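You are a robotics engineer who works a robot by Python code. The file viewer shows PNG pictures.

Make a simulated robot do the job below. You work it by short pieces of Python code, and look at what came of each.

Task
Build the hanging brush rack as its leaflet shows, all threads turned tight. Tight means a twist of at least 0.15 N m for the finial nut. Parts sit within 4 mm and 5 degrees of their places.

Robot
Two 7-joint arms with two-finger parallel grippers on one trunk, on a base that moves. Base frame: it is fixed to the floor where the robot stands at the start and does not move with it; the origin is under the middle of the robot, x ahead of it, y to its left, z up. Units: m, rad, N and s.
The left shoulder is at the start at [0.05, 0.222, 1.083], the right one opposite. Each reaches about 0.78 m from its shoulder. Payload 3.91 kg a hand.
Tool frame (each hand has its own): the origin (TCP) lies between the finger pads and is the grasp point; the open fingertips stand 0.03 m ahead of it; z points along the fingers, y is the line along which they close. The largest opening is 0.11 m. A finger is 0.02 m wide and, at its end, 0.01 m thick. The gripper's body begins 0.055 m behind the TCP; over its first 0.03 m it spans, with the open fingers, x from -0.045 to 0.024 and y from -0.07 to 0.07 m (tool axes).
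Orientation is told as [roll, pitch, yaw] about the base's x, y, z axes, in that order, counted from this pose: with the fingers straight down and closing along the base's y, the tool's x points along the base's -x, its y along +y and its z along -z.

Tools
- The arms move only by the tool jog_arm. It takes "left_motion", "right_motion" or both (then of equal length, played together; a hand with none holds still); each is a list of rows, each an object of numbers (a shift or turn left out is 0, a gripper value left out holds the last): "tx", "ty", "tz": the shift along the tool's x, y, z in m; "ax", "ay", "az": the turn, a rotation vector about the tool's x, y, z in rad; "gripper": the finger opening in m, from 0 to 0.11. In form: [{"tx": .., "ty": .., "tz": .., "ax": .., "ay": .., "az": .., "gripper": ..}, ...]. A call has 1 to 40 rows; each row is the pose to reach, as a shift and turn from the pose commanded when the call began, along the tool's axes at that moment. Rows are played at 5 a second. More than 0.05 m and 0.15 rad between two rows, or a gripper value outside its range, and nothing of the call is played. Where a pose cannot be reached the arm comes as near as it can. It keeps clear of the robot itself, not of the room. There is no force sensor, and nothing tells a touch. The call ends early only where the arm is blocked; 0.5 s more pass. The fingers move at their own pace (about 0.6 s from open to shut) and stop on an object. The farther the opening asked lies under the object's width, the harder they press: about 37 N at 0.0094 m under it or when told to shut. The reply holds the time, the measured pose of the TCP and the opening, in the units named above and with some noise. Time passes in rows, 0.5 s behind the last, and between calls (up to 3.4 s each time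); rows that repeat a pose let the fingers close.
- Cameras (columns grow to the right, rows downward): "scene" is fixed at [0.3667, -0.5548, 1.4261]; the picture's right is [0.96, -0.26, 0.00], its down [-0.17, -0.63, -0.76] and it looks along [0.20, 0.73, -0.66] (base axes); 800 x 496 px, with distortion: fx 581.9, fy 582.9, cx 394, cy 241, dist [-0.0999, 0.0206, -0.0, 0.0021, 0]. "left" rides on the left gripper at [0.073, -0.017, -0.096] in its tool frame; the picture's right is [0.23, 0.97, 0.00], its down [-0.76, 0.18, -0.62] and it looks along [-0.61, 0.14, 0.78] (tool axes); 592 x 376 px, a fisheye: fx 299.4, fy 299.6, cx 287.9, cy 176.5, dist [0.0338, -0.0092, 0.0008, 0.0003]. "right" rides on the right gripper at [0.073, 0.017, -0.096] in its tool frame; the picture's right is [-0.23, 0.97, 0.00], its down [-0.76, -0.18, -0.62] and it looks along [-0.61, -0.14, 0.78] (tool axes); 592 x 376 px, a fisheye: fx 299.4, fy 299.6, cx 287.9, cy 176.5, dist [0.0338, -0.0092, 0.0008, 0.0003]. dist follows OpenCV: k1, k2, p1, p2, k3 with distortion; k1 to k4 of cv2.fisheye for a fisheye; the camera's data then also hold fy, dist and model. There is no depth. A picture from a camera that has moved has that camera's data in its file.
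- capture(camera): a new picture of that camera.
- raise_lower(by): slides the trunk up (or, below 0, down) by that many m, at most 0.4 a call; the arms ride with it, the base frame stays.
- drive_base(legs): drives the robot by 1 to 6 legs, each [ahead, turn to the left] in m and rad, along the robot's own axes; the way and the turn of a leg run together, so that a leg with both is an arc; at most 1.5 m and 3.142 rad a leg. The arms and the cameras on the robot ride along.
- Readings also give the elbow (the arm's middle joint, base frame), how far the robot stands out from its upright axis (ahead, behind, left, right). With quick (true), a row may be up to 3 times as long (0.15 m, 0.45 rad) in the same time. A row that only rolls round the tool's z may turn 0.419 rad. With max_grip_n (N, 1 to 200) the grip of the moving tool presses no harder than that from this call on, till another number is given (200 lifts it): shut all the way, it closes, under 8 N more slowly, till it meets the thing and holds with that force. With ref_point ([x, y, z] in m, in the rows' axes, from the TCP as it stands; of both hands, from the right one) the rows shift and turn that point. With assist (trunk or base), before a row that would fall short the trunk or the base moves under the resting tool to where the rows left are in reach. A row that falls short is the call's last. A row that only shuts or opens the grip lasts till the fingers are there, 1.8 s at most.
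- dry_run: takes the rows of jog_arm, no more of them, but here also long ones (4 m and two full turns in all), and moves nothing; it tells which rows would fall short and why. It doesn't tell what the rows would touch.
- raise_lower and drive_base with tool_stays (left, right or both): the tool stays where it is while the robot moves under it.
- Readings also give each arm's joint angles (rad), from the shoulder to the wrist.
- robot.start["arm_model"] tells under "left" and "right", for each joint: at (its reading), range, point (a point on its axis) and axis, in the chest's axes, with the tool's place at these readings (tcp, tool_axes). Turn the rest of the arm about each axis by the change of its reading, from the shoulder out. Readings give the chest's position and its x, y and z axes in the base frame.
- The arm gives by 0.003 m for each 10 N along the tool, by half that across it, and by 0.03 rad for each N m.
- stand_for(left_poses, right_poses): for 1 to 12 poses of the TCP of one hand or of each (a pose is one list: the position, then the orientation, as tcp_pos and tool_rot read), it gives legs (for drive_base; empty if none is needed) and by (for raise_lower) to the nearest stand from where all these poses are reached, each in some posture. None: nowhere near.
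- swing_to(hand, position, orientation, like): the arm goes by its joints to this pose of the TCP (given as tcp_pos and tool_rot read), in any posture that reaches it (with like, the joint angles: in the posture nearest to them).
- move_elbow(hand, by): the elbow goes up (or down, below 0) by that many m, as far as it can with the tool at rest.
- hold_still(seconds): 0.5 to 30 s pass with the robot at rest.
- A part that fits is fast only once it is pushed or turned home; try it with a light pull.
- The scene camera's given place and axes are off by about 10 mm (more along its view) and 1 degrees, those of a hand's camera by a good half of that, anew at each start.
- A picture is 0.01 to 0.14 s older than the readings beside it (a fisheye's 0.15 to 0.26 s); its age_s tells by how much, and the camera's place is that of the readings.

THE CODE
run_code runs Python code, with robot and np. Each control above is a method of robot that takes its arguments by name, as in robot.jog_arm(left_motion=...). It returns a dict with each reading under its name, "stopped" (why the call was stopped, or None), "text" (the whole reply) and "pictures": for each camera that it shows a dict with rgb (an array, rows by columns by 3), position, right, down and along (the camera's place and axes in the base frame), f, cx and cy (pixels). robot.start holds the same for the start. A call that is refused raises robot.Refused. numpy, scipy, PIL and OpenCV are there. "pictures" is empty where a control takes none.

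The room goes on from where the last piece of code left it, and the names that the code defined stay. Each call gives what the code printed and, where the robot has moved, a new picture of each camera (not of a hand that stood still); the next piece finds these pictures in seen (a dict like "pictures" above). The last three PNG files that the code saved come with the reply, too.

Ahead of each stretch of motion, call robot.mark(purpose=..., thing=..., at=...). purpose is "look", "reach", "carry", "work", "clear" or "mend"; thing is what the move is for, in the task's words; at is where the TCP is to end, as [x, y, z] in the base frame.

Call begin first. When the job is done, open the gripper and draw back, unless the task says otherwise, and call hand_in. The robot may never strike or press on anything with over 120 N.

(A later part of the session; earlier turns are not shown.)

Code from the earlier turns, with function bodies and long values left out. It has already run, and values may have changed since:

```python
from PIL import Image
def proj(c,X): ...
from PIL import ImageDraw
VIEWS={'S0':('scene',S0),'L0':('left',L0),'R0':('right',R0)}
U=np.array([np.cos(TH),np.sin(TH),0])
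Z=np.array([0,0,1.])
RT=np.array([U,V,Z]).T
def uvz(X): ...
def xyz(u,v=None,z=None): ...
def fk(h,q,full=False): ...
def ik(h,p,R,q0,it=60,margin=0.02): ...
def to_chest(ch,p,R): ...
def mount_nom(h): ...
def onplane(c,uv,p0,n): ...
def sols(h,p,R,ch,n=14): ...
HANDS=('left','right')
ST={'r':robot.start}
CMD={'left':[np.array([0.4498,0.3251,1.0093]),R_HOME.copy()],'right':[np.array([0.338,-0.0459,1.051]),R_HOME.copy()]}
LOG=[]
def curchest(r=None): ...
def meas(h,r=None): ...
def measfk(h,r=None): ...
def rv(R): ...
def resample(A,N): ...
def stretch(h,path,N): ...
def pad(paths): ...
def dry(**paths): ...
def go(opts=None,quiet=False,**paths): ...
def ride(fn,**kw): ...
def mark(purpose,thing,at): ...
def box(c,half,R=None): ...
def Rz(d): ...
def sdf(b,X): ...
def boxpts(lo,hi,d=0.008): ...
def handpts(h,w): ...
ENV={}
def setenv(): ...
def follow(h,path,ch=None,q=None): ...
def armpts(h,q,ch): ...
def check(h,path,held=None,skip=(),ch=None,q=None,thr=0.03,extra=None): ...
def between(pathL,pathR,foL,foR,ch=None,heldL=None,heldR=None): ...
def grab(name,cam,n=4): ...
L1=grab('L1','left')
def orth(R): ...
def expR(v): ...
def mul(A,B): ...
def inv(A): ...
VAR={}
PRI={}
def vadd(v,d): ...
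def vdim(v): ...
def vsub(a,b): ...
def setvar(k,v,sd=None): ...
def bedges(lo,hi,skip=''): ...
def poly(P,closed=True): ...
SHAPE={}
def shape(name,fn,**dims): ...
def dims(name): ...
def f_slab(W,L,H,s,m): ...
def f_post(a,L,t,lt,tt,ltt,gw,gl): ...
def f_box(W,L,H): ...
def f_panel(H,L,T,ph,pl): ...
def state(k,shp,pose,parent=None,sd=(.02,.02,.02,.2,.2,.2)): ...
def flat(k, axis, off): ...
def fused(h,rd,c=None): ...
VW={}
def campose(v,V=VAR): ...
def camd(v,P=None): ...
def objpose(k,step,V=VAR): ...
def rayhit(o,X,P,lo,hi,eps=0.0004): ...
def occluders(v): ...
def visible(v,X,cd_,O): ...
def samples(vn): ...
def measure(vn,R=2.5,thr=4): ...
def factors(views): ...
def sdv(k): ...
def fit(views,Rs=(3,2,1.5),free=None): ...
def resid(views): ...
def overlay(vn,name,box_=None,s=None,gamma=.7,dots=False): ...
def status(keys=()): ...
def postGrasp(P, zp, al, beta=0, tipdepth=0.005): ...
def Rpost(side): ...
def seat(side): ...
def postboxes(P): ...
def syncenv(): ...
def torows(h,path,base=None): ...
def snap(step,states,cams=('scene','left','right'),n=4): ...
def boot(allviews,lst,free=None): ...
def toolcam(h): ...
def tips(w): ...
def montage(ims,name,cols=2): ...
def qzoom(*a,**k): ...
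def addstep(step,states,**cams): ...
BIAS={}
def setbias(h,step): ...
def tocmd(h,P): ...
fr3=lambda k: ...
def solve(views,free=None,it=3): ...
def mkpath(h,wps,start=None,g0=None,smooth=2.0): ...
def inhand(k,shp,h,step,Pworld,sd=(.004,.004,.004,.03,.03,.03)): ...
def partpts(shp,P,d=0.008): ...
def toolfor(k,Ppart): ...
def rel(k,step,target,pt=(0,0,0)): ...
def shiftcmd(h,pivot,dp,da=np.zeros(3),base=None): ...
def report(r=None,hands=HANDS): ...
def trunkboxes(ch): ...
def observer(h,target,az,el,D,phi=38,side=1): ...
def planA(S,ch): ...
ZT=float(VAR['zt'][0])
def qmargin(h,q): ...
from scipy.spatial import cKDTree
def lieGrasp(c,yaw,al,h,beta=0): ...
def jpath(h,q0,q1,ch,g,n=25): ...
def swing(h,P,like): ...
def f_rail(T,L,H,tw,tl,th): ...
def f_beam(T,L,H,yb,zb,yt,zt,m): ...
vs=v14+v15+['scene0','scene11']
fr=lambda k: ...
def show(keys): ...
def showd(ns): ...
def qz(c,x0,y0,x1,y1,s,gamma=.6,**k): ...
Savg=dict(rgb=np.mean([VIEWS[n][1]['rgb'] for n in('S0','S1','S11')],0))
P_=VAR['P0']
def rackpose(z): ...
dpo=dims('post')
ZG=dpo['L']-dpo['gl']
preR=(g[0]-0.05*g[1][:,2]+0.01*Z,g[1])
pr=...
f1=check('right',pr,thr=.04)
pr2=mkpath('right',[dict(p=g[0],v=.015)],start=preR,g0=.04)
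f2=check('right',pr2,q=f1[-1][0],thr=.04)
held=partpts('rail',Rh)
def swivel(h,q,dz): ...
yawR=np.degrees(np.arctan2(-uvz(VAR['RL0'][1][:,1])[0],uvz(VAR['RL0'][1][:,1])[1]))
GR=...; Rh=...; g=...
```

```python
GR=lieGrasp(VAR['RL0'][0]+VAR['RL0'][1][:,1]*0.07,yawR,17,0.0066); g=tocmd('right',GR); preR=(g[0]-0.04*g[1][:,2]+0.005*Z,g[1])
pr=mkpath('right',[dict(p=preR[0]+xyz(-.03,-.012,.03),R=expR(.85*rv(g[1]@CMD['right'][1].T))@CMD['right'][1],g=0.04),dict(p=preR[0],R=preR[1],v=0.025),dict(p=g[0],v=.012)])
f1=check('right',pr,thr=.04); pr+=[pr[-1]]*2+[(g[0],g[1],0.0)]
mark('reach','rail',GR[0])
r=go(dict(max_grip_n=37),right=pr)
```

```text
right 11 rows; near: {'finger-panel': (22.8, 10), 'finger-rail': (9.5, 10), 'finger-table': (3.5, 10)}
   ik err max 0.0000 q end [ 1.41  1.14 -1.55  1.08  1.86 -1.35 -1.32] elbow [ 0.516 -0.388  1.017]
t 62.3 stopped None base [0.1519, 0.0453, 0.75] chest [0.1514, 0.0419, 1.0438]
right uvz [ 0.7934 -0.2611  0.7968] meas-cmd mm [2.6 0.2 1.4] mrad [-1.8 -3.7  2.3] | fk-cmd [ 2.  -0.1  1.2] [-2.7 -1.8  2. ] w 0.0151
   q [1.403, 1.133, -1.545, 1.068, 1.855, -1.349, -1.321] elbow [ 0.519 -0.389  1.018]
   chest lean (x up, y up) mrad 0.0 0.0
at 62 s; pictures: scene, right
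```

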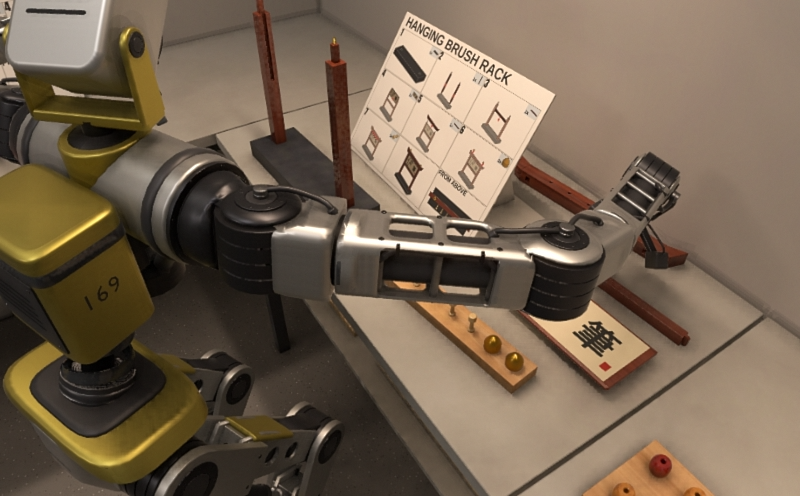

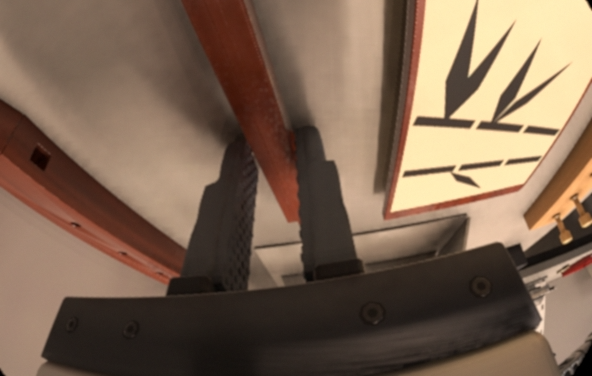

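```python
stB=['slab','AL','BR','holder','P0','Rh','BM0']
v16=snap(16,stB,('scene','right'),n=6); VW['scene16']['masks']=[[(0,0),(170,0),(170,130),(250,180),(330,205),(330,496),(0,496)]]; VW['right16']['only']=['Rh','BM0','P0']
inhand('Rh','rail','right',16,VAR['RL0'],sd=(.002,.002,.001,.01,.01,.02))
fit(v16,(5,3,2,1.5),free=lambda k:k=='Rh' or k.endswith('_16')); resid(v16); print(VAR['Rh'],sdv('Rh')); setbias('right',16); ENV.pop('rail',None)
im0=overlay('right16',None,(160,0,420,260),s=3)
def predict(h,T,objs,bg,extra_hand=None):
    P=mul(T,VAR['m_'+h]); c=mount_nom(h); c['position']=P[0]; c['right'],c['down'],c['along']=P[1].T
    im=Image.fromarray(((bg['rgb']/255.)**.6*160).astype(np.uint8)); d=ImageDraw.Draw(im)
    for shp,Po in objs:
        for a,b in SHAPE[shp](*VAR['d_'+shp])[1]: d.line([tuple(x) for x in proj(c,Po[0]+np.linspace(a,b,12)@Po[1].T)],fill=(0,255,0) if shp in('post','slab') else (255,255,0))
    if extra_hand:
        hh,Th,w=extra_hand
        for x in proj(c,Th[0]+np.vstack(list(handpts(hh,w).values()))@Th[1].T): d.point(tuple(x),fill=(255,0,0))
    return im
DZ=0.15; ch=curchest(); ch=(ch[0]+DZ*Z,ch[1]); S={h:(CMD[h][0]+DZ*Z,CMD[h][1]) for h in HANDS}
HOV=rackpose(dpo['L']+dpo['ltt']+.009+.003); Th=toolfor('Rh',HOV); ims=[]
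for az,el,D,phi,tv in((-30,20,.26,15,.28),(-35,30,.25,15,.27),(-25,25,.25,35,.27),(-20,30,.24,14,.26)):
    ob=observer('left',xyz(.544,tv,1.075),az,el,D,phi,1); q,e=ik('left',*to_chest(ch,*ob),ST['r']['left_joint angles'],margin=0.05)
    X=ob[0]+np.vstack(list(handpts('left',0.11).values()))@ob[1].T; Xr=np.vstack([Th[0]+dz*Z+np.vstack(list(handpts('right',0.04).values()))@Th[1].T for dz in(0.04,0,-.05,-.1,-.15)])
    print(az,el,D,phi,uvz(ob[0]).round(3),q.round(2),round(e,3),'to right hand',cKDTree(Xr).query(X)[0].min().round(3),'to post',sdf(ENV['postL'],X).min().round(3))
    ims.append(predict('left',ob,[('post',VAR['AL']),('post',VAR['BR']),('rail',HOV),('slab',VAR['slab'])],L1,('right',Th,.016)))
montage(ims,'a.png'); im0.save('b.png')
```

```text
('scene16', 'slab') 113 med 0.09; ('scene16', 'AL') 357 med 0.15; ('scene16', 'BR') 262 med 0.16; ('scene16', 'holder') 181 med 0.08; ('scene16', 'P0') 95 med 0.07; ('scene16', 'Rh') 114 med 0.15; ('scene16', 'BM0') 110 med 0.10; ('right16', 'P0') 521 med 0.45; ('right16', 'Rh') 342 med 0.15; ('right16', 'BM0') 304 med 0.16; 
(array([0.0666, 0.0018, 0.0077]), array([[ 0.0038, -0.9567, -0.2911],
       [-1.    , -0.0032, -0.0026],
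       [ 0.0016,  0.2911, -0.9567]])) [0.28 0.1  0.27 6.01 1.95 2.4 ]
right true-cmd mm [2.3 0.3 0.7] tool-axes mrad [-2.3 -2.5 -8.7]
-30 20 0.26 15 [0.436 0.359 1.164] [ 1.19  1.55 -0.88  2.2   2.   -0.9  -0.3 ] 0.0 to right hand 0.043 to post 0.097
-35 30 0.25 15 [0.465 0.343 1.181] [ 1.27  1.22 -0.77  2.05  1.85 -1.3  -0.16] 0.0 to right hand 0.021 to post 0.094
-25 25 0.25 35 [0.437 0.336 1.134] [ 1.24  1.18 -0.78  2.19  1.67 -1.52  0.16] 0.0 to right hand 0.037 to post 0.07
-20 30 0.24 14 [0.457 0.307 1.178] [ 1.3   1.2  -0.78  2.29  1.59 -1.28  0.35] 0.0 to right hand 0.015 to post 0.096
at 62 s; pictures: a.png, b.png
```

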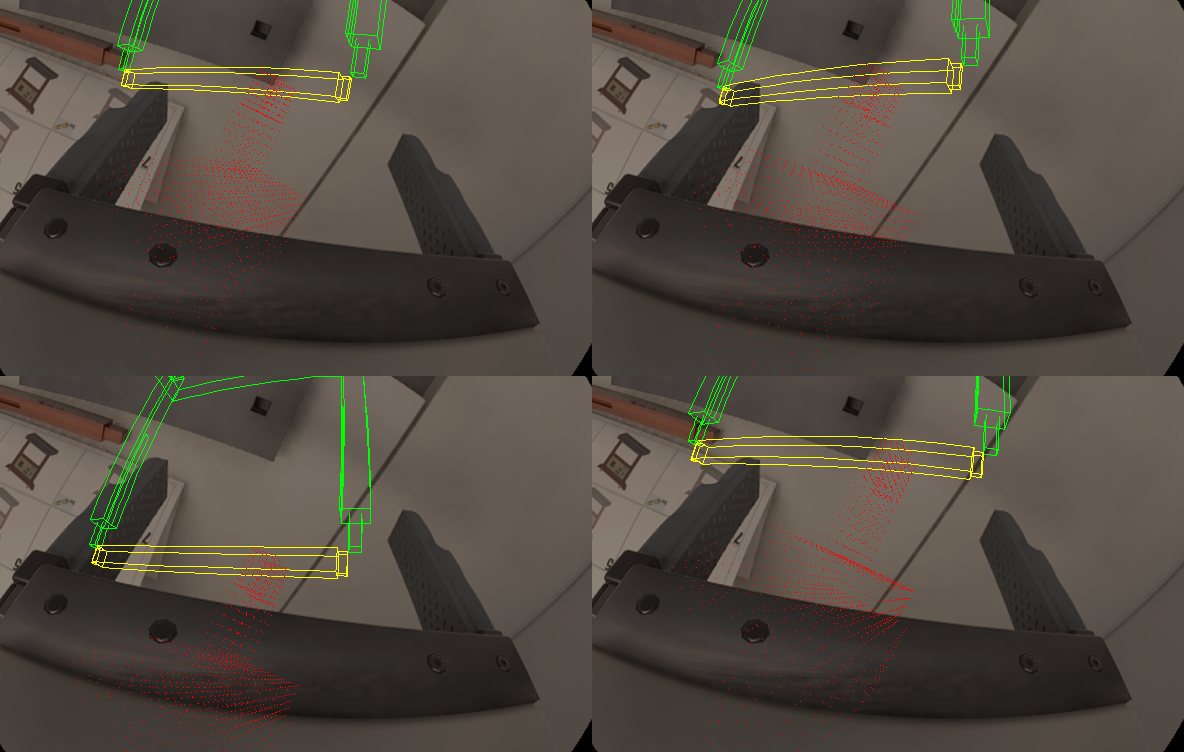

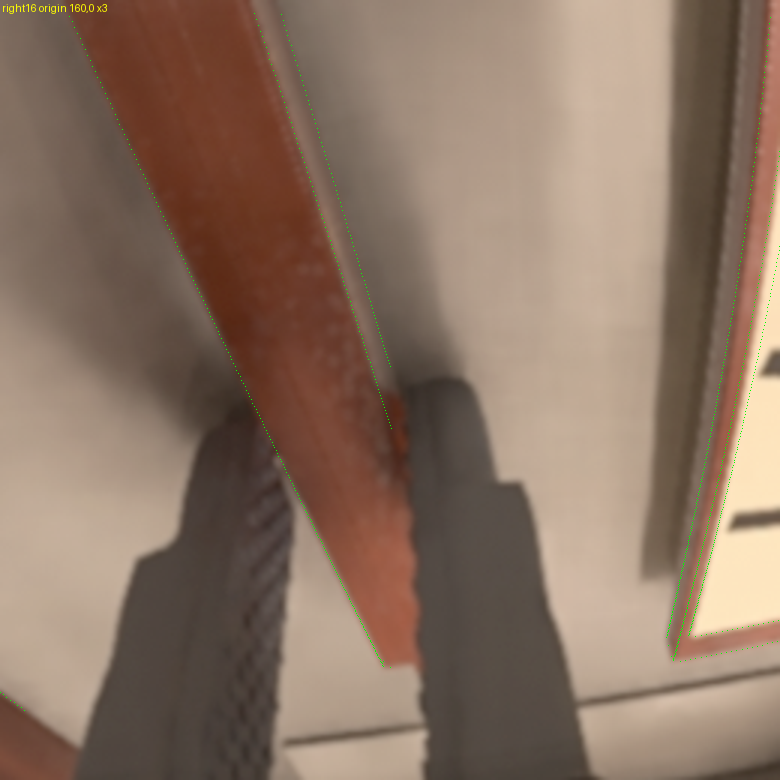

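```python
tc=toolcam('right'); ims=[]
for n in('R10','R16'):
    c=VIEWS[n][1]; w=c['rd']['right_width']/2+VAR['fing'][2]; im=qz(c,200,90,360,300,5); d=ImageDraw.Draw(im)
    for y in(-w,w):
        for x in(.0097,-.0097):
            for p in proj(tc,[(x,y,z) for z in np.linspace(.0296,-.05,30)]): X,Y=(p-[200,90]+.5)*5; d.rectangle([X-1,Y-1,X,Y],fill=(0,255,0) if x>0 else (0,255,255))
    ims.append(im)
montage(ims,'a.png')
```

```text
at 62 s; pictures: a.png
```

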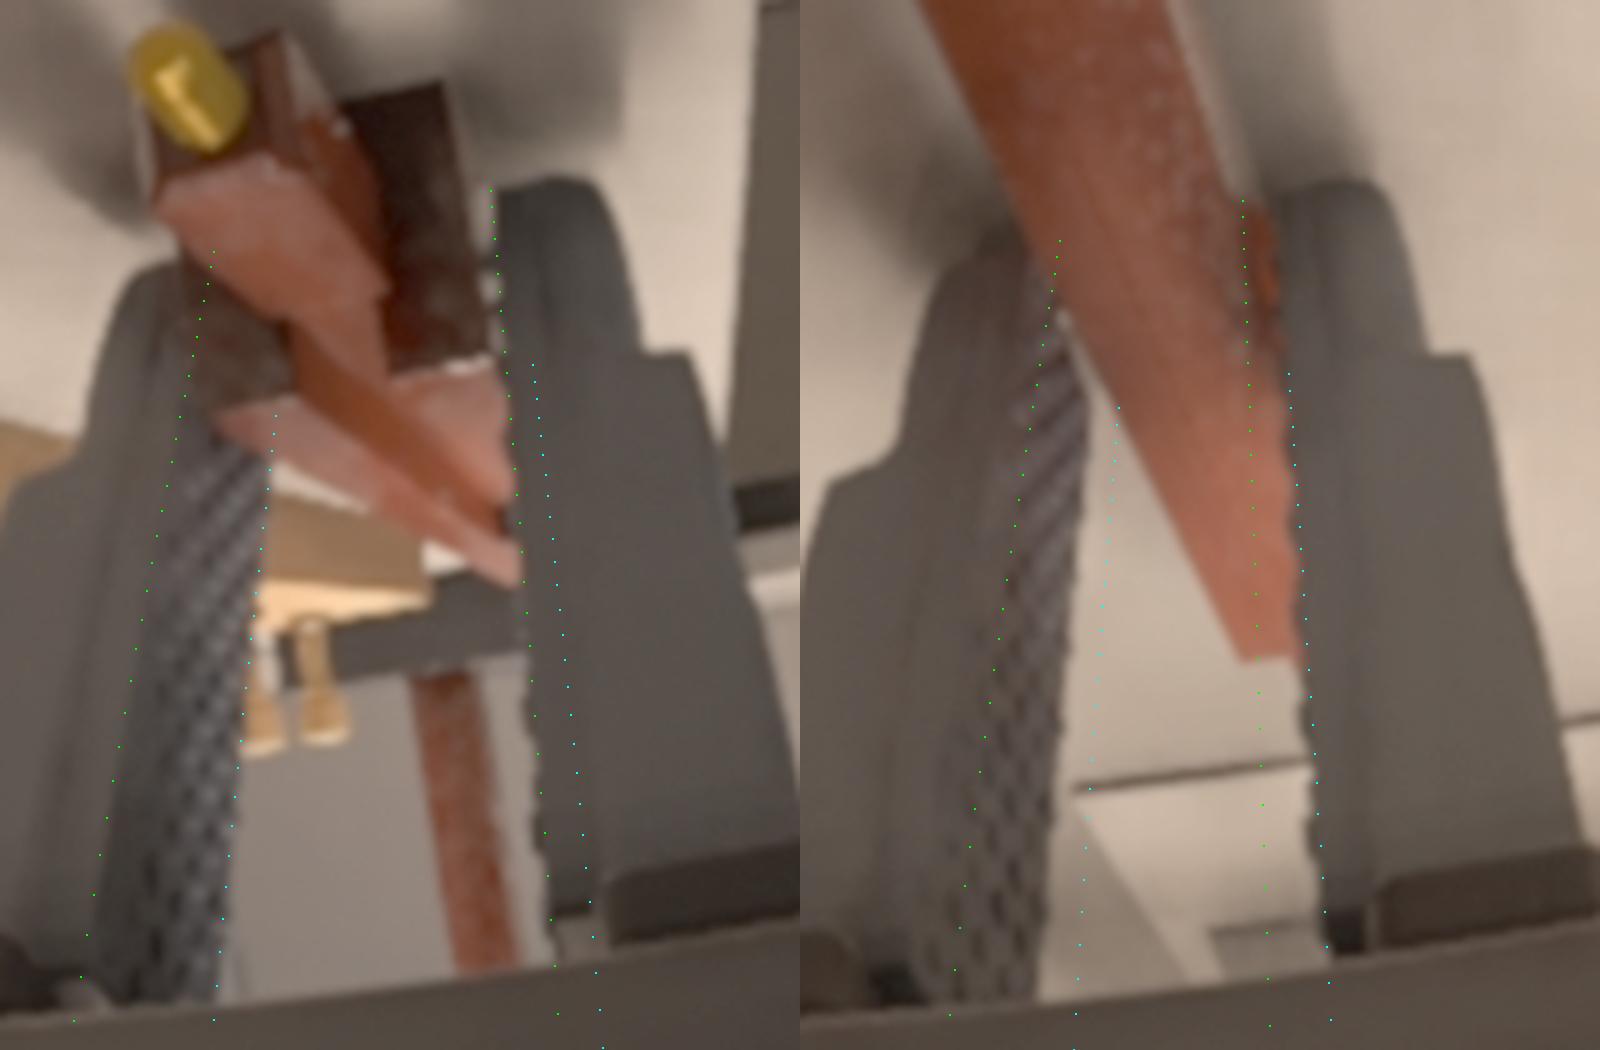

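```python
P_=VAR['Rh']; Rg=mul(inv(GR),VAR['RL0']); VAR['Rh']=(np.array([P_[0][0],0,P_[0][2]]),Rg[1]); print(Rg[0],VAR['Rh'][0])
BIAS['right']=(xyz(0.0,-0.0015,-0.0005),np.eye(3))
HOV=rackpose(dpo['L']+dpo['ltt']+.009+.0125); held=partpts('rail',VAR['Rh'])
def planRail(S,ch,q):
    Th=tocmd('right',toolfor('Rh',HOV)); Tb=toolfor('Rh',rackpose(ZG+.009))
    pc=mkpath('right',[dict(p=xyz(0.67,-0.25,1.07)),dict(p=xyz(0.585,-0.05,1.18),R=Th[1]),dict(p=Th[0]+xyz(0,-.03,.027)),dict(p=Th[0],v=.012)],start=S['right'])
    pc+=[pc[-1]]
    f3=check('right',pc,held=held,ch=ch,q=q,thr=.05)
    f4=check('right',mkpath('right',[dict(p=Tb[0],v=.02)],start=Th),ch=ch,q=f3[-1][0],thr=.05)
    ob=observer('left',xyz(.544,.28,1.075),-30,20,.265,14,1); pl=mkpath('left',[dict(p=ob[0],R=ob[1],n=16)],start=S['left']); fl=check('left',pl,ch=ch); between(pl,pc,fl,f3,ch,heldR=held)
    return pl,pc
for de in(0.08,0.11): planRail(S,ch,swivel('right',ST['r']['right_joint angles'],de))
```

```text
[0.0662 0.     0.0071] [0.0666 0.     0.0077]
right 25 rows; near: {'held-postRtop': (4.1, 23), 'finger-postRtop': (42.8, 14), 'held-postLtop': (3.7, 23), 'held-postR': (40.6, 23), 'held-postL': (41.0, 23)}
   ik err max 0.0000 q end [ 1.99 -0.08 -1.74  1.12  2.03 -1.28 -0.01] elbow [ 0.522 -0.057  1.31 ]
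right 11 rows; near: {'finger-postLtop': (48.7, 1), 'finger-postL': (42.0, 3), 'body-postLtop': (40.5, 7), 'body-postL': (33.8, 10), 'cam-postR': (42.4, 10), 'cam-postRtop': (49.8, 8), 'arm-postRtop': (28.6, 10)}
   ik err max 0.0000 q end [ 1.67 -0.07 -1.86  1.23  1.74 -1.03  0.09] elbow [ 0.545 -0.052  1.217]
left 18 rows; near: {}
   ik err max 0.0000 q end [ 1.19  1.57 -0.88  2.2   2.04 -0.88 -0.33] elbow [0.022 0.493 1.2  ]
between arms min 0.060 at row 23
right 25 rows; near: {'held-postRtop': (4.1, 23), 'finger-postRtop': (42.8, 14), 'held-postLtop': (3.7, 23), 'held-postR': (40.6, 23), 'held-postL': (41.0, 23)}
   ik err max 0.0000 q end [ 1.99 -0.08 -1.74  1.12  2.03 -1.28 -0.01] elbow [ 0.522 -0.057  1.31 ]
right 11 rows; near: {'finger-postLtop': (48.7, 1), 'finger-postL': (42.0, 3), 'body-postLtop': (40.5, 7), 'body-postL': (33.8, 10), 'cam-postR': (42.4, 10), 'cam-postRtop': (49.8, 8), 'arm-postRtop': (28.6, 10)}
   ik err max 0.0000 q end [ 1.67 -0.07 -1.86  1.23  1.74 -1.03  0.09] elbow [ 0.545 -0.052  1.217]
left 18 rows; near: {}
   ik err max 0.0000 q end [ 1.19  1.57 -0.88  2.2   2.04 -0.88 -0.33] elbow [0.022 0.493 1.2  ]
between arms min 0.060 at row 23
at 62 s; pictures: none, as the robot has not moved
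```

```python
mark('carry','rail',toolfor('Rh',rackpose(ZG+.009))[0])
r=ride(robot.raise_lower,by=0.15)
pl,pc=planRail(CMD,curchest(),None)
d_=dry(left=pl,right=pc)
if 'every row is in reach' in d_['text']:
    r=go(left=pl,right=pc)
    r=robot.move_elbow(hand='right',by=0.07); ST['r']=r; LOG.append({k:v for k,v in r.items() if k!='pictures'}); report(r,('right',))
```

```text
t 65.1 stopped None base [0.152, 0.0453, 0.75] chest [0.1511, 0.043, 1.1867]
left uvz [0.3359 0.4563 1.0684] meas-cmd mm [ 0.5 -4.7  5. ] mrad [ 3.3  1.5 -2. ] | fk-cmd [ 0.9 -3.1  4.7] [ 1.5  0.9 -1. ] w 0.1102
   q [0.991, 1.637, -0.77, 2.145, 1.737, -1.494, -0.061] elbow [0.003 0.488 1.201]
right uvz [ 0.7944 -0.2608  0.9448] meas-cmd mm [ 3.4 -0.7  6.6] mrad [ 1.1 -2.   0.9] | fk-cmd [1.6 1.  6. ] [-0.  -1.9  2.8] w 0.0151
   q [1.456, 1.136, -1.614, 1.075, 1.887, -1.34, -1.321] elbow [ 0.517 -0.39   1.169]
   chest lean (x up, y up) mrad -0.2 0.1
right 25 rows; near: {'held-postRtop': (4.1, 23), 'finger-postRtop': (43.2, 14), 'held-postLtop': (3.7, 23), 'held-postR': (40.6, 23), 'held-postL': (41.0, 23)}
   ik err max 0.0000 q end [ 1.87 -0.07 -1.53  1.12  1.82 -1.42  0.03] elbow [ 0.533 -0.054  1.274]
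right 11 rows; near: {'finger-postLtop': (48.7, 1), 'finger-postL': (42.0, 3), 'body-postLtop': (40.5, 7), 'body-postL': (33.8, 10), 'cam-postR': (42.4, 10), 'arm-postRtop': (14.4, 10), 'cam-postRtop': (49.8, 8)}
   ik err max 0.0000 q end [ 1.58 -0.04 -1.71  1.24  1.59 -1.15  0.1 ] elbow [ 0.55  -0.058  1.186]
left 18 rows; near: {}
   ik err max 0.0000 q end [ 1.08  1.56 -0.75  2.2   2.04 -0.9  -0.31] elbow [0.025 0.495 1.192]
between arms min 0.060 at row 23
dry 25 rows: every row is in reach
t 70.2 stopped None base [0.1519, 0.0453, 0.75] chest [0.1515, 0.0418, 1.1883]
left uvz [0.4342 0.3567 1.1761] meas-cmd mm [ 1.9 -4.3  8. ] mrad [ 1.7  2.9 -3.3] | fk-cmd [ 1.5 -5.   6.8] [ 2.3  3.7 -0.4] w 0.1102
   q [1.073, 1.538, -0.703, 2.199, 2.016, -0.93, -0.271] elbow [0.033 0.494 1.19 ]
right uvz [0.5455 0.2838 1.1462] meas-cmd mm [ 1.4 -2.   6.9] mrad [ 2.4 -4.2  1. ] | fk-cmd [ 1.7 -1.9  7.5] [ 2.3 -4.7  0.5] w 0.0151
   q [1.854, -0.07, -1.487, 1.108, 1.785, -1.452, 0.031] elbow [ 0.537 -0.055  1.272]
   chest lean (x up, y up) mrad -0.1 -0.1
t 71.3 stopped None base [0.1519, 0.0453, 0.75] chest [0.1513, 0.0436, 1.1866]
right uvz [0.5452 0.2837 1.1467] meas-cmd mm [ 1.1 -2.   7.4] mrad [ 3.4 -5.1  2.7] | fk-cmd [1.5 0.  6.8] [ 3.1 -5.   2.8] w 0.0151
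   q [2.136, -0.11, -1.934, 1.108, 2.288, -1.192, -0.105] elbow [ 0.501 -0.056  1.338]
   chest lean (x up, y up) mrad 0.2 -0.2
at 71 s; pictures: scene, right, left
```

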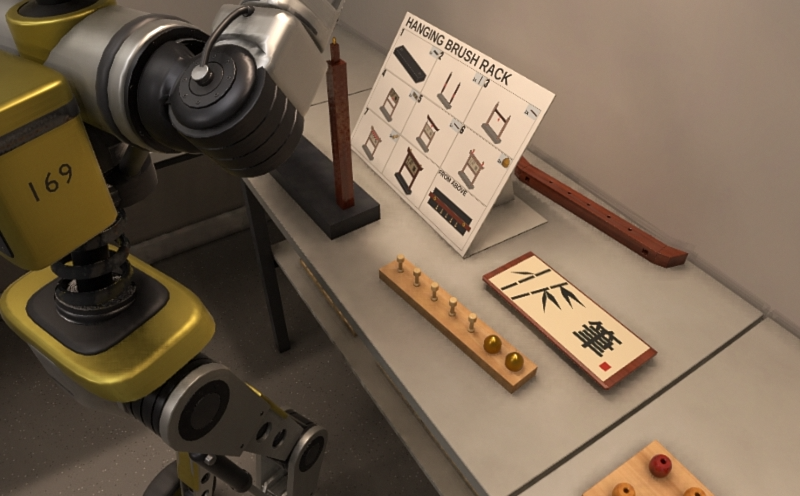

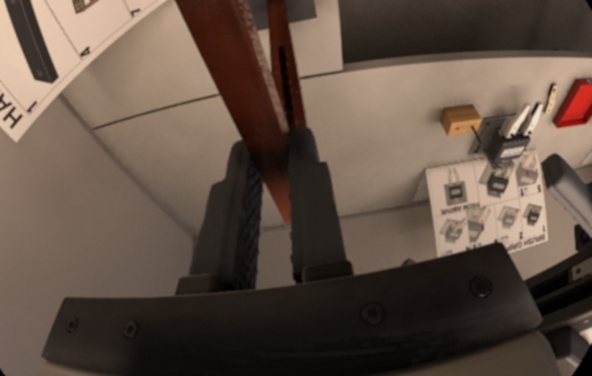

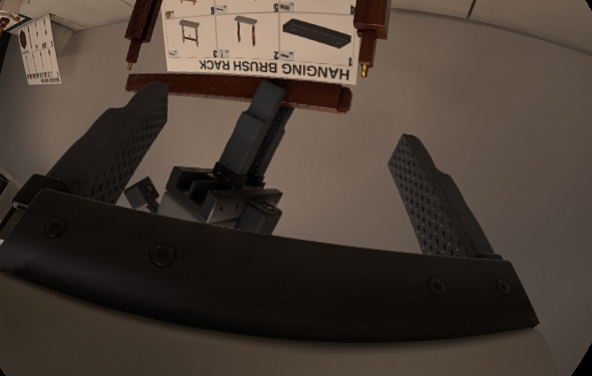

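```python
for h in HANDS: CMD[h][0]=CMD[h][0]+0.0071*Z
def ride(fn,**kw):
    c0=curchest(); r=fn(**kw); ST['r']=r; LOG.append({k:v for k,v in r.items() if k!='pictures'}); c1=curchest(r)
    yaw=lambda R:np.arctan2(R[1,0],R[0,0])
    for h in HANDS:
        if kw.get('tool_stays') in(h,'both'): continue
        if 'by' in kw: CMD[h]=[CMD[h][0]+kw['by']*Z,CMD[h][1]]
        else:
            dR=expR(Z*(yaw(c1[1])-yaw(c0[1]))); p=c1[0]+dR@(CMD[h][0]-c0[0]); p[2]=CMD[h][0][2]; CMD[h]=[p,dR@CMD[h][1]]
    report(r); return r
state('Rh2','rail',VAR['Rh'],parent='right',sd=(.0008,.001,.0008,.006,.015,.006))
stC=['slab','AL','BR','holder','P0','Rh2','BM0']
v17=snap(17,stC,n=8); VW['scene17']['masks']=[[(0,0),(345,0),(327,45),(322,85),(303,110),(303,140),(265,180),(240,496),(0,496)]]
for k in('AL','BR'): PRI[k]=(seat(k[1]),np.array([.0003,.0003,.0003,.002,.002,.01]))
fr=lambda k:k in('Rh2','AL','BR') or k.endswith('_17')
fit(v17+['scene15','left14'],(4,3,2,1.5),free=fr); resid(v17); show(['AL','BR'])
def ends(k,step,half,zb,zt_):
    out=[]
    for side,pk,sg in(('R','BR',-1),('L','AL',1)):
        Pp=VAR[pk]; top=(Pp[0]+Pp[1]@np.array([0,0,zt_])-sg*(dims('slab')['s']/2-half)*VAR['slab'][1][:,1],VAR['slab'][1])
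        out.append(rel(k,step,top,(0,sg*half,zb)))
    return out
E=ends('Rh2',17,.127,-.009,dpo['L']); setbias('right',17); setbias('left',17); print(VAR['Rh2'][0])
overlay('left17','a.png',(100,0,410,135),s=5,gamma=.45); montage([overlay('right17',None,(170,0,340,240),s=4),overlay('scene17',None,(300,0,370,100),s=9)],'b.png')
```

```text
('scene17', 'slab') 165 med 0.08; ('scene17', 'BR') 254 med 0.15; ('scene17', 'holder') 394 med 0.08; ('scene17', 'P0') 230 med 0.07; ('scene17', 'BM0') 386 med 0.10; ('left17', 'AL') 122 med 0.28; ('left17', 'BR') 138 med 0.12; ('left17', 'Rh2') 294 med 0.55; ('right17', 'slab') 36 med 0.21; ('right17', 'AL') 147 med 0.33; ('right17', 'Rh2') 359 med 0.24; 
AL off mm [0.1 0.1 0.3] tilt mrad [ 0.1  0.8 -0.2] [0.15 0.14 0.16 0.79 0.77 4.47]
BR off mm [0.1 0.  0.2] tilt mrad [ 0.6  0.3 -5.7] [0.13 0.21 0.16 1.2  0.7  6.49]
Rh2 (0, -0.127, -0.009) offset mm [ 1.46 -1.84 46.55] sd [0.45 0.21 0.33] turn mrad [ 7.  -3.5  2.1]
Rh2 (0, 0.127, -0.009) offset mm [ 0.85 -2.05 48.27] sd [0.3  0.21 0.23] turn mrad [ 7.  -3.5  2.1]
right true-cmd mm [ 1.3 -2.8 -0.1] tool-axes mrad [ 5.9 -5.2 -5.9]
left true-cmd mm [ 2.2 -4.9 -1.8] tool-axes mrad [4.6 7.  2.9]
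[0.0675 0.0002 0.0075]
at 71 s; pictures: a.png, b.png
```

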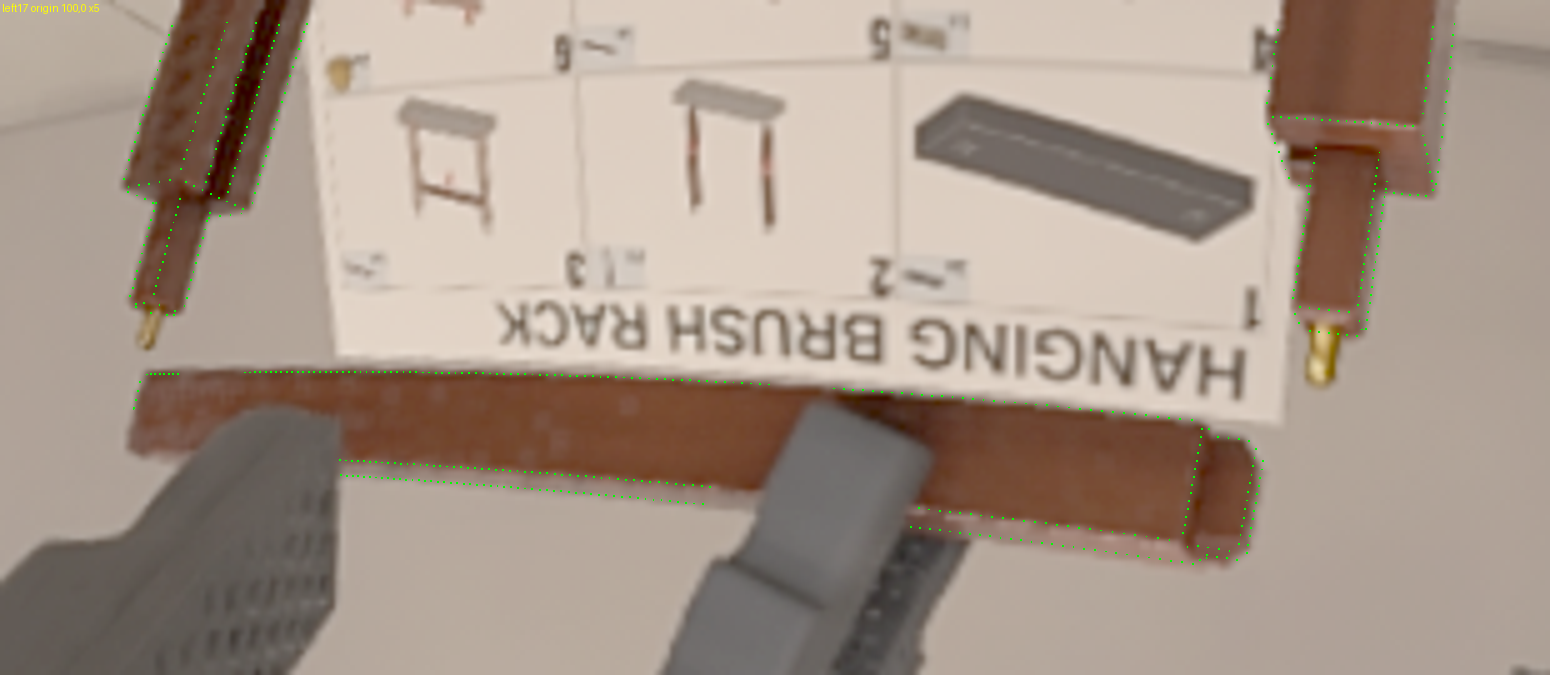

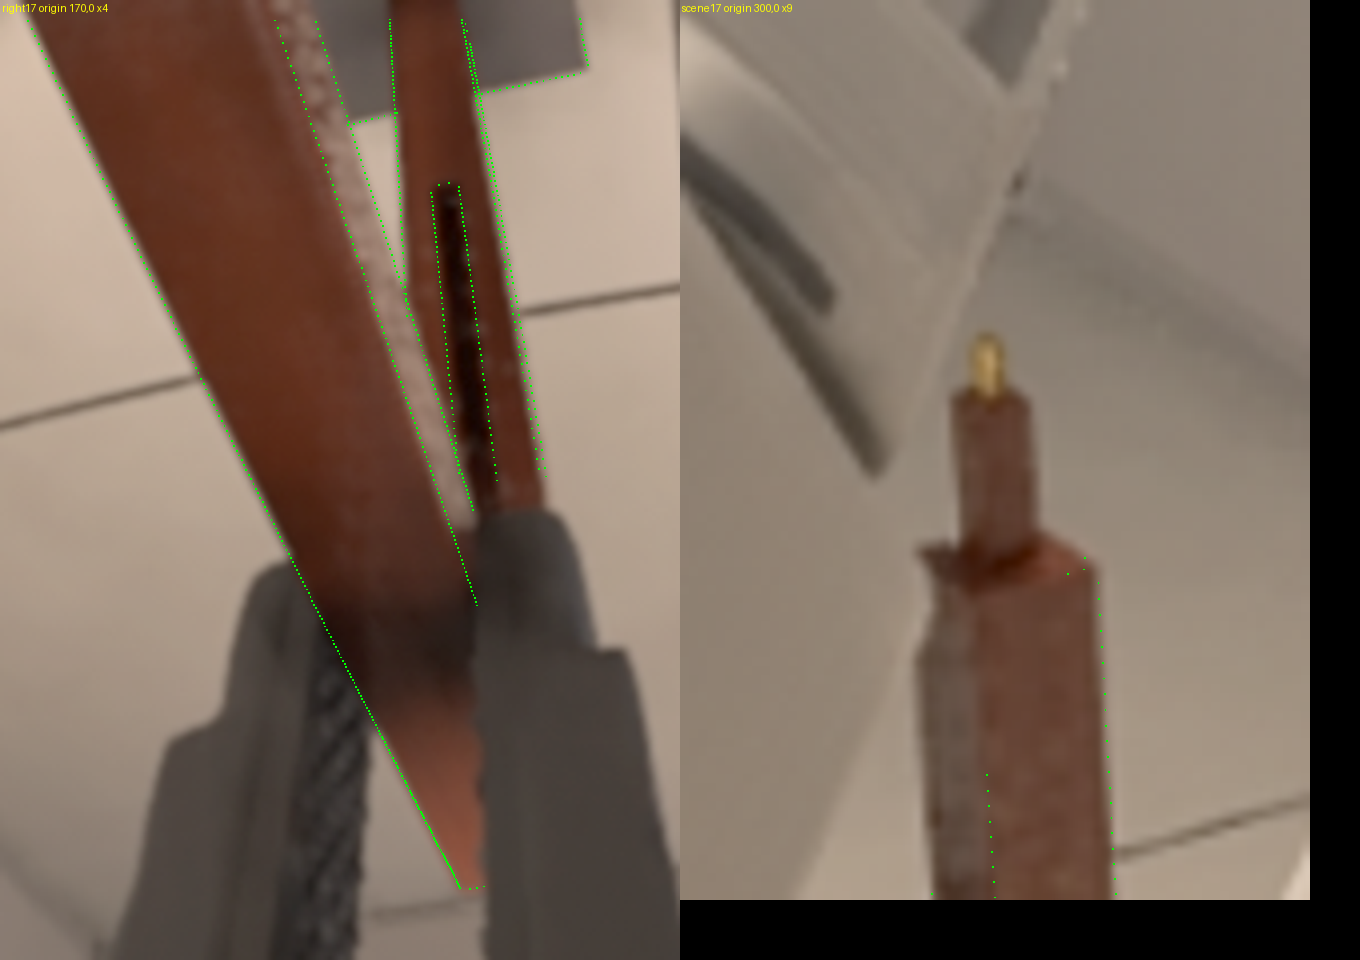

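```python
def align(h,k,step,E,gain=1.):
    e=(E[0][0]+E[1][0])/2; a=E[0][1].copy(); d=uvz(E[1][0]-E[0][0]); P=objpose(k,step)
    a=xyz(d[2]/0.254,uvz(a)[1],-d[0]/0.254)
    return shiftcmd(h,P[0],-gain*e*[1,1,0],-gain*a),e[2]
al,hz=align('right','Rh2',17,E)
pr=mkpath('right',[dict(p=al[0]-0.008*Z,R=al[1],n=2),dict(p=al[0]-(hz-0.004)*Z,v=0.007)],smooth=1.5); pr+=[pr[-1]]
mark('carry','rail',toolfor('Rh2',rackpose(ZG+.009))[0])
r=go(right=pr)
v18=snap(18,stC,n=8); VW['scene18']['masks']=VW['scene17']['masks']
for k in('AL','BR'): PRI[k]=(seat(k[1]),np.array([.0003,.0003,.0003,.004,.003,.01]))
fit(v18,(3,2,1.5),free=lambda k:k in('AL','BR') or k.endswith('_18')); resid(v18); show(['AL','BR'])
E=ends('Rh2',18,.127,-.009,dpo['L']); setbias('right',18)
overlay('left18','a.png',(100,0,410,100),s=5,gamma=.45)
```

```text
t 73.5 stopped None base [0.1519, 0.0453, 0.75] chest [0.1525, 0.0416, 1.1895]
right uvz [0.545  0.2866 1.1027] meas-cmd mm [ 1.8 -1.3  0.1] mrad [ 5.2 -2.9  3.9] | fk-cmd [ 3.  -1.3  0.5] [ 4.8 -3.   3.2] w 0.0151
   q [2.073, -0.119, -1.983, 1.155, 2.251, -1.1, -0.08] elbow [ 0.51  -0.051  1.326]
   chest lean (x up, y up) mrad 0.0 0.0
('scene18', 'slab') 160 med 0.08; ('scene18', 'BR') 247 med 0.16; ('scene18', 'holder') 396 med 0.08; ('scene18', 'P0') 230 med 0.07; ('scene18', 'BM0') 385 med 0.10; ('left18', 'AL') 100 med 0.22; ('left18', 'BR') 123 med 0.11; ('left18', 'Rh2') 361 med 0.35; ('right18', 'slab') 45 med 0.10; ('right18', 'AL') 125 med 0.28; ('right18', 'Rh2') 356 med 0.20; 
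AL off mm [0.  0.3 0.1] tilt mrad [-2.9  0.1  0.7] [0.22 0.25 0.24 1.56 1.74 6.08]
BR off mm [0.1 0.  0.2] tilt mrad [ 0.   0.4 -3.8] [0.19 0.27 0.24 2.15 1.3  7.55]
Rh2 (0, -0.127, -0.009) offset mm [0.54 0.86 3.71] sd [0.58 0.39 0.32] turn mrad [3.3 3.  0.4]
Rh2 (0, 0.127, -0.009) offset mm [ 0.65 -0.2   4.63] sd [0.41 0.39 0.25] turn mrad [3.3 3.  0.4]
right true-cmd mm [ 1.8 -1.9  0.2] tool-axes mrad [ 2.7 -8.2 -5.7]
at 74 s; pictures: scene, right, a.png
```

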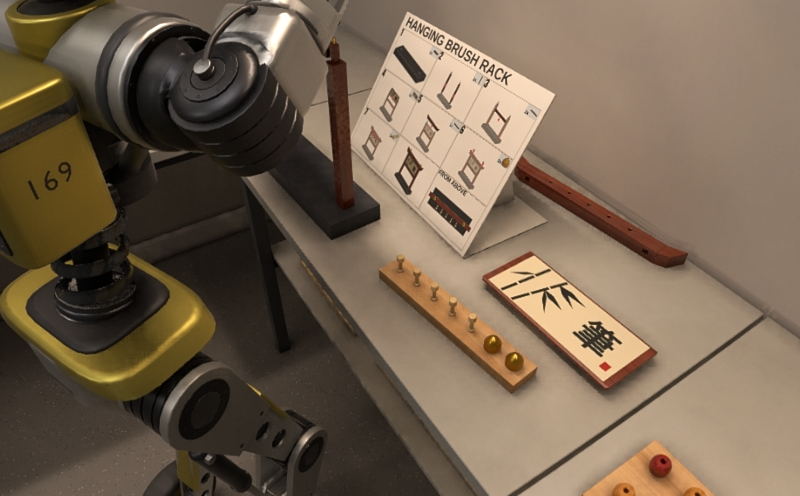

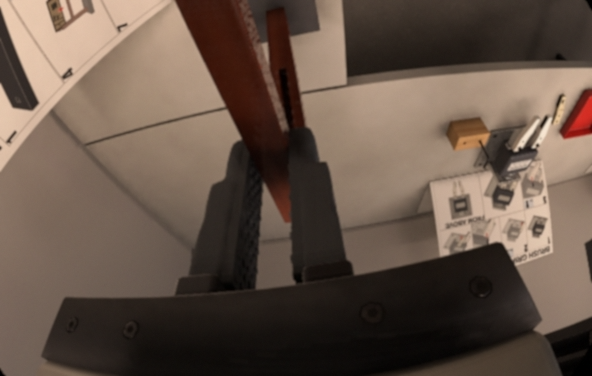

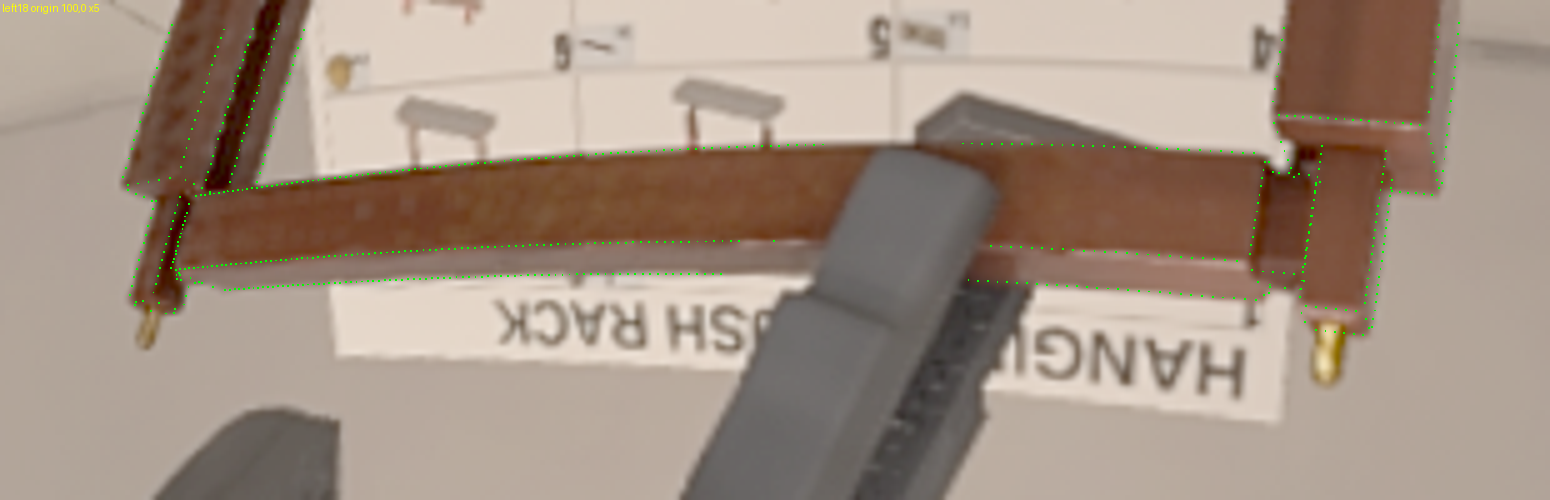

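```python
P=objpose('Rh2',18); al=shiftcmd('right',P[0],xyz(-0.0007,-0.0007,0),xyz(-0.002,-0.002,0))
pr=mkpath('right',[dict(p=al[0]-0.002*Z,R=al[1],n=1.5),dict(p=al[0]-0.013*Z,v=0.004)],smooth=1); pr+=[pr[-1]]
r=go(right=pr)
v19=snap(19,stC,n=6); VW['scene19']['masks']=VW['scene17']['masks']
state('Rh3','rail',VAR['Rh2'],parent='right',sd=(.0005,.0005,.0005,.004,.03,.004))
for vn in v19: VW[vn]['states']=[k if k!='Rh2' else 'Rh3' for k in stC]
fit(v19,(3,2,1.5),free=lambda k:k in('AL','BR','Rh3') or k.endswith('_19')); resid(v19); show(['AL','BR'])
E=ends('Rh3',19,.127,-.009,dpo['L']); setbias('right',19)
overlay('left19','a.png',(100,0,410,100),s=5,gamma=.45)
```

```text
t 75.3 stopped None base [0.1519, 0.0453, 0.75] chest [0.1525, 0.0416, 1.1895]
right uvz [0.5438 0.2874 1.0891] meas-cmd mm [ 1.4  0.2 -0.4] mrad [ 7.2 -0.9  3.9] | fk-cmd [ 2.  -2.3  0.2] [ 6.2 -0.   5.5] w 0.0151
   q [2.056, -0.113, -1.993, 1.185, 2.231, -1.07, -0.065] elbow [ 0.511 -0.052  1.32 ]
   chest lean (x up, y up) mrad -0.1 0.0
('scene19', 'slab') 161 med 0.08; ('scene19', 'BR') 243 med 0.16; ('scene19', 'holder') 398 med 0.09; ('scene19', 'P0') 230 med 0.07; ('scene19', 'BM0') 387 med 0.10; ('left19', 'AL') 101 med 0.20; ('left19', 'BR') 113 med 0.15; ('left19', 'Rh3') 354 med 0.33; ('right19', 'slab') 47 med 0.14; ('right19', 'AL') 109 med 0.24; ('right19', 'Rh3') 332 med 0.16; 
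AL off mm [0.  0.3 0.1] tilt mrad [-1.6 -0.9 -0.8] [0.22 0.25 0.25 1.65 1.64 5.84]
BR off mm [0.1 0.  0.2] tilt mrad [-1.2  0.  -4.9] [0.2  0.27 0.25 2.21 1.34 7.69]
Rh3 (0, -0.127, -0.009) offset mm [ 0.19  0.03 -9.19] sd [0.59 0.45 0.37] turn mrad [4.1 4.  2.2]
Rh3 (0, 0.127, -0.009) offset mm [-0.   -0.3  -8.11] sd [0.44 0.46 0.32] turn mrad [4.1 4.  2.2]
right true-cmd mm [ 1.8 -1.4  0.4] tool-axes mrad [ 1.3 -8.7 -6. ]
at 75 s; pictures: scene, right, a.png
```

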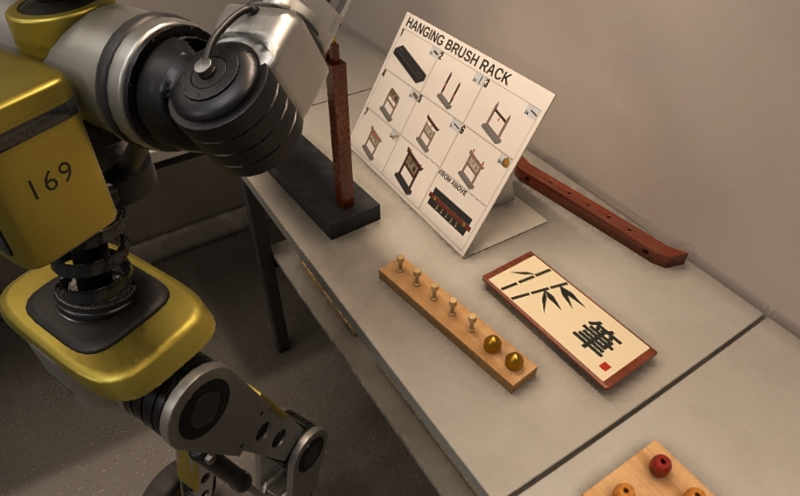

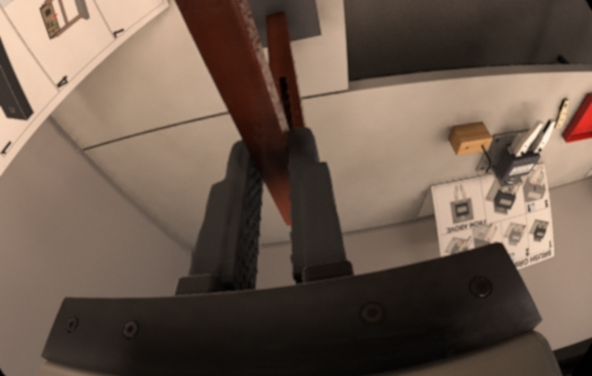

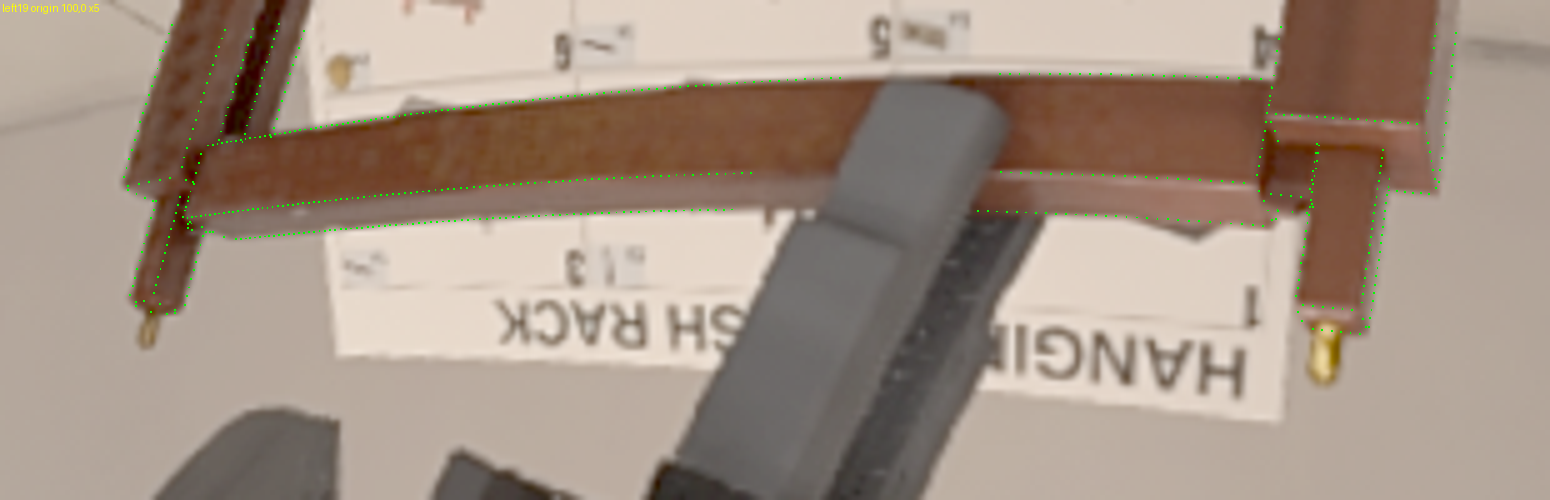

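```python
p,R=CMD['right']; P=objpose('Rh3',19); dn=P[0][2]-0.009-(VAR['slab'][0][2]+ZG); print(dn)
end=shiftcmd('right',P[0],xyz(0,-0.0003,-dn-0.002),xyz(-0.003,-0.002,0))
pr=mkpath('right',[dict(p=end[0]+0.012*Z,R=end[1],v=0.014),dict(p=end[0],v=0.005)]); pr+=[pr[-1]]
fr_=check('right',pr,thr=.05); hold=[(CMD['left'][0],CMD['left'][1],.11)]; between(hold,pr,follow('left',hold),fr_)
d_=dry(right=pr)
if 'every row is in reach' in d_['text']:
    mark('work','rail',end[0]); r=go(right=pr)
```

```text
0.12087625307751926
right 14 rows; near: {'finger-postL': (40.3, 0), 'finger-postLtop': (47.3, 0), 'body-postLtop': (36.7, 12), 'body-postL': (29.7, 12), 'cam-postR': (46.1, 12), 'arm-postRtop': (34.2, 13)}
   ik err max 0.0000 q end [ 1.73 -0.11 -1.95  1.21  1.85 -0.98  0.07] elbow [ 0.538 -0.043  1.229]
between arms min 0.044 at row 1
dry 14 rows: every row is in reach
t 78.2 stopped None base [0.1519, 0.0453, 0.75] chest [0.1513, 0.044, 1.1861]
right uvz [0.544  0.2862 0.9697] meas-cmd mm [ 1.6 -0.8  3.3] mrad [ 6.1 -4.6  3.2] | fk-cmd [3.3 1.5 3.4] [ 5.9 -5.2  2.2] w 0.0151
   q [1.861, -0.155, -2.122, 1.213, 2.086, -0.862, -0.003] elbow [ 0.527 -0.034  1.26 ]
   chest lean (x up, y up) mrad 0.6 0.2
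at 78 s; pictures: scene, right
```

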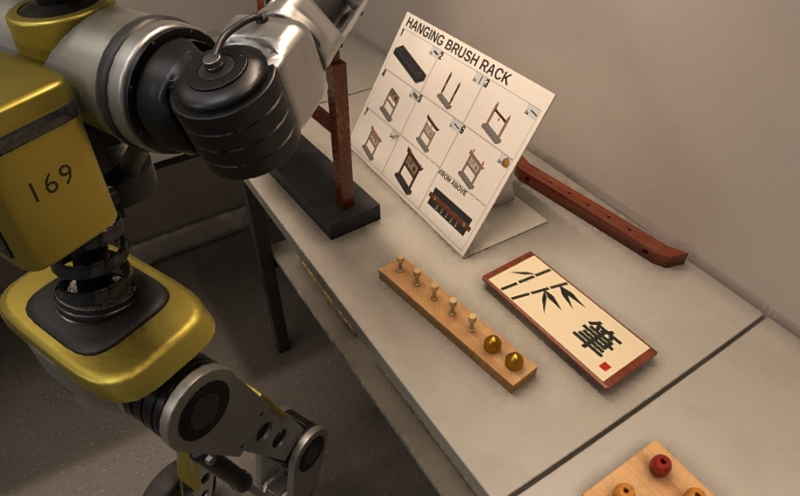

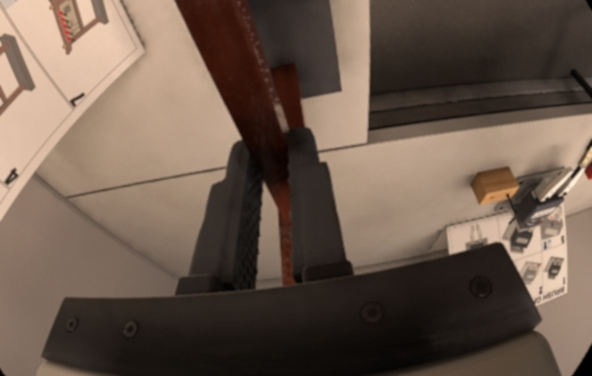

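```python
stD=['slab','AL','BR','holder','P0','Rh3','BM0']
v20=snap(20,stD,('scene','right'),n=6); VW['scene20']['masks']=[[(0,0),(375,0),(330,62),(325,95),(305,110),(303,140),(265,182),(240,496),(0,496)]]
fit(v20,(3,2,1.5),free=lambda k:k in('AL','BR') or k.endswith('_20')); resid(v20); show(['AL','BR'])
E=ends('Rh3',20,.127,-.009,ZG); setbias('right',20)
for h,w,pts in(('left',.1102,[(167.5,83.5),(156,81),(148,82.5),(140,91),(124.5,107),(108,108.5),(85,133),(48,174)]),('right',.0238,[(298.5,127.5),(313,125.5),(321,130),(328,160),(338,160),(346,200),(356,258)])):
    X=onplane(toolcam(h),pts,np.array([.0097,0,0]),np.array([1.,0,0])); print(h,np.c_[np.abs(X[:,1])-w/2,X[:,2]].round(4).tolist())
```

```text
('scene20', 'slab') 177 med 0.08; ('scene20', 'BR') 213 med 0.17; ('scene20', 'holder') 396 med 0.08; ('scene20', 'P0') 230 med 0.07; ('scene20', 'Rh3') 7 med 0.07; ('scene20', 'BM0') 387 med 0.10; ('right20', 'slab') 97 med 0.08; ('right20', 'AL') 50 med 0.17; ('right20', 'Rh3') 345 med 0.17; 
AL off mm [0.  0.1 0.1] tilt mrad [0.1 2.  0.3] [0.25 0.27 0.29 3.96 2.06 9.7 ]
BR off mm [ 0.1 -0.   0. ] tilt mrad [-0.2  0.2 -1.3] [0.2  0.28 0.27 3.93 1.58 8.73]
Rh3 (0, -0.127, -0.009) offset mm [0.27 1.12 1.33] sd [0.48 0.62 0.63] turn mrad [-2.1 -0.5  0.3]
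Rh3 (0, 0.127, -0.009) offset mm [-0.02  1.03  0.74] sd [0.27 0.62 0.55] turn mrad [-2.1 -0.5  0.3]
right true-cmd mm [ 2.1 -0.2  3.4] tool-axes mrad [ 4.3 -5.5 -5. ]
left [[0.0008, 0.0297], [0.0067, 0.0306], [0.0095, 0.0278], [0.0091, 0.0183], [0.009, 0.0032], [0.0147, 0.0003], [0.0143, -0.0173], [0.0145, -0.039]]
right [[0.0013, 0.0298], [0.0077, 0.0289], [0.0107, 0.0237], [0.0109, 0.0015], [0.0144, 0.0003], [0.0138, -0.0206], [0.013, -0.0422]]
at 78 s; pictures: none, as the robot has not moved
```

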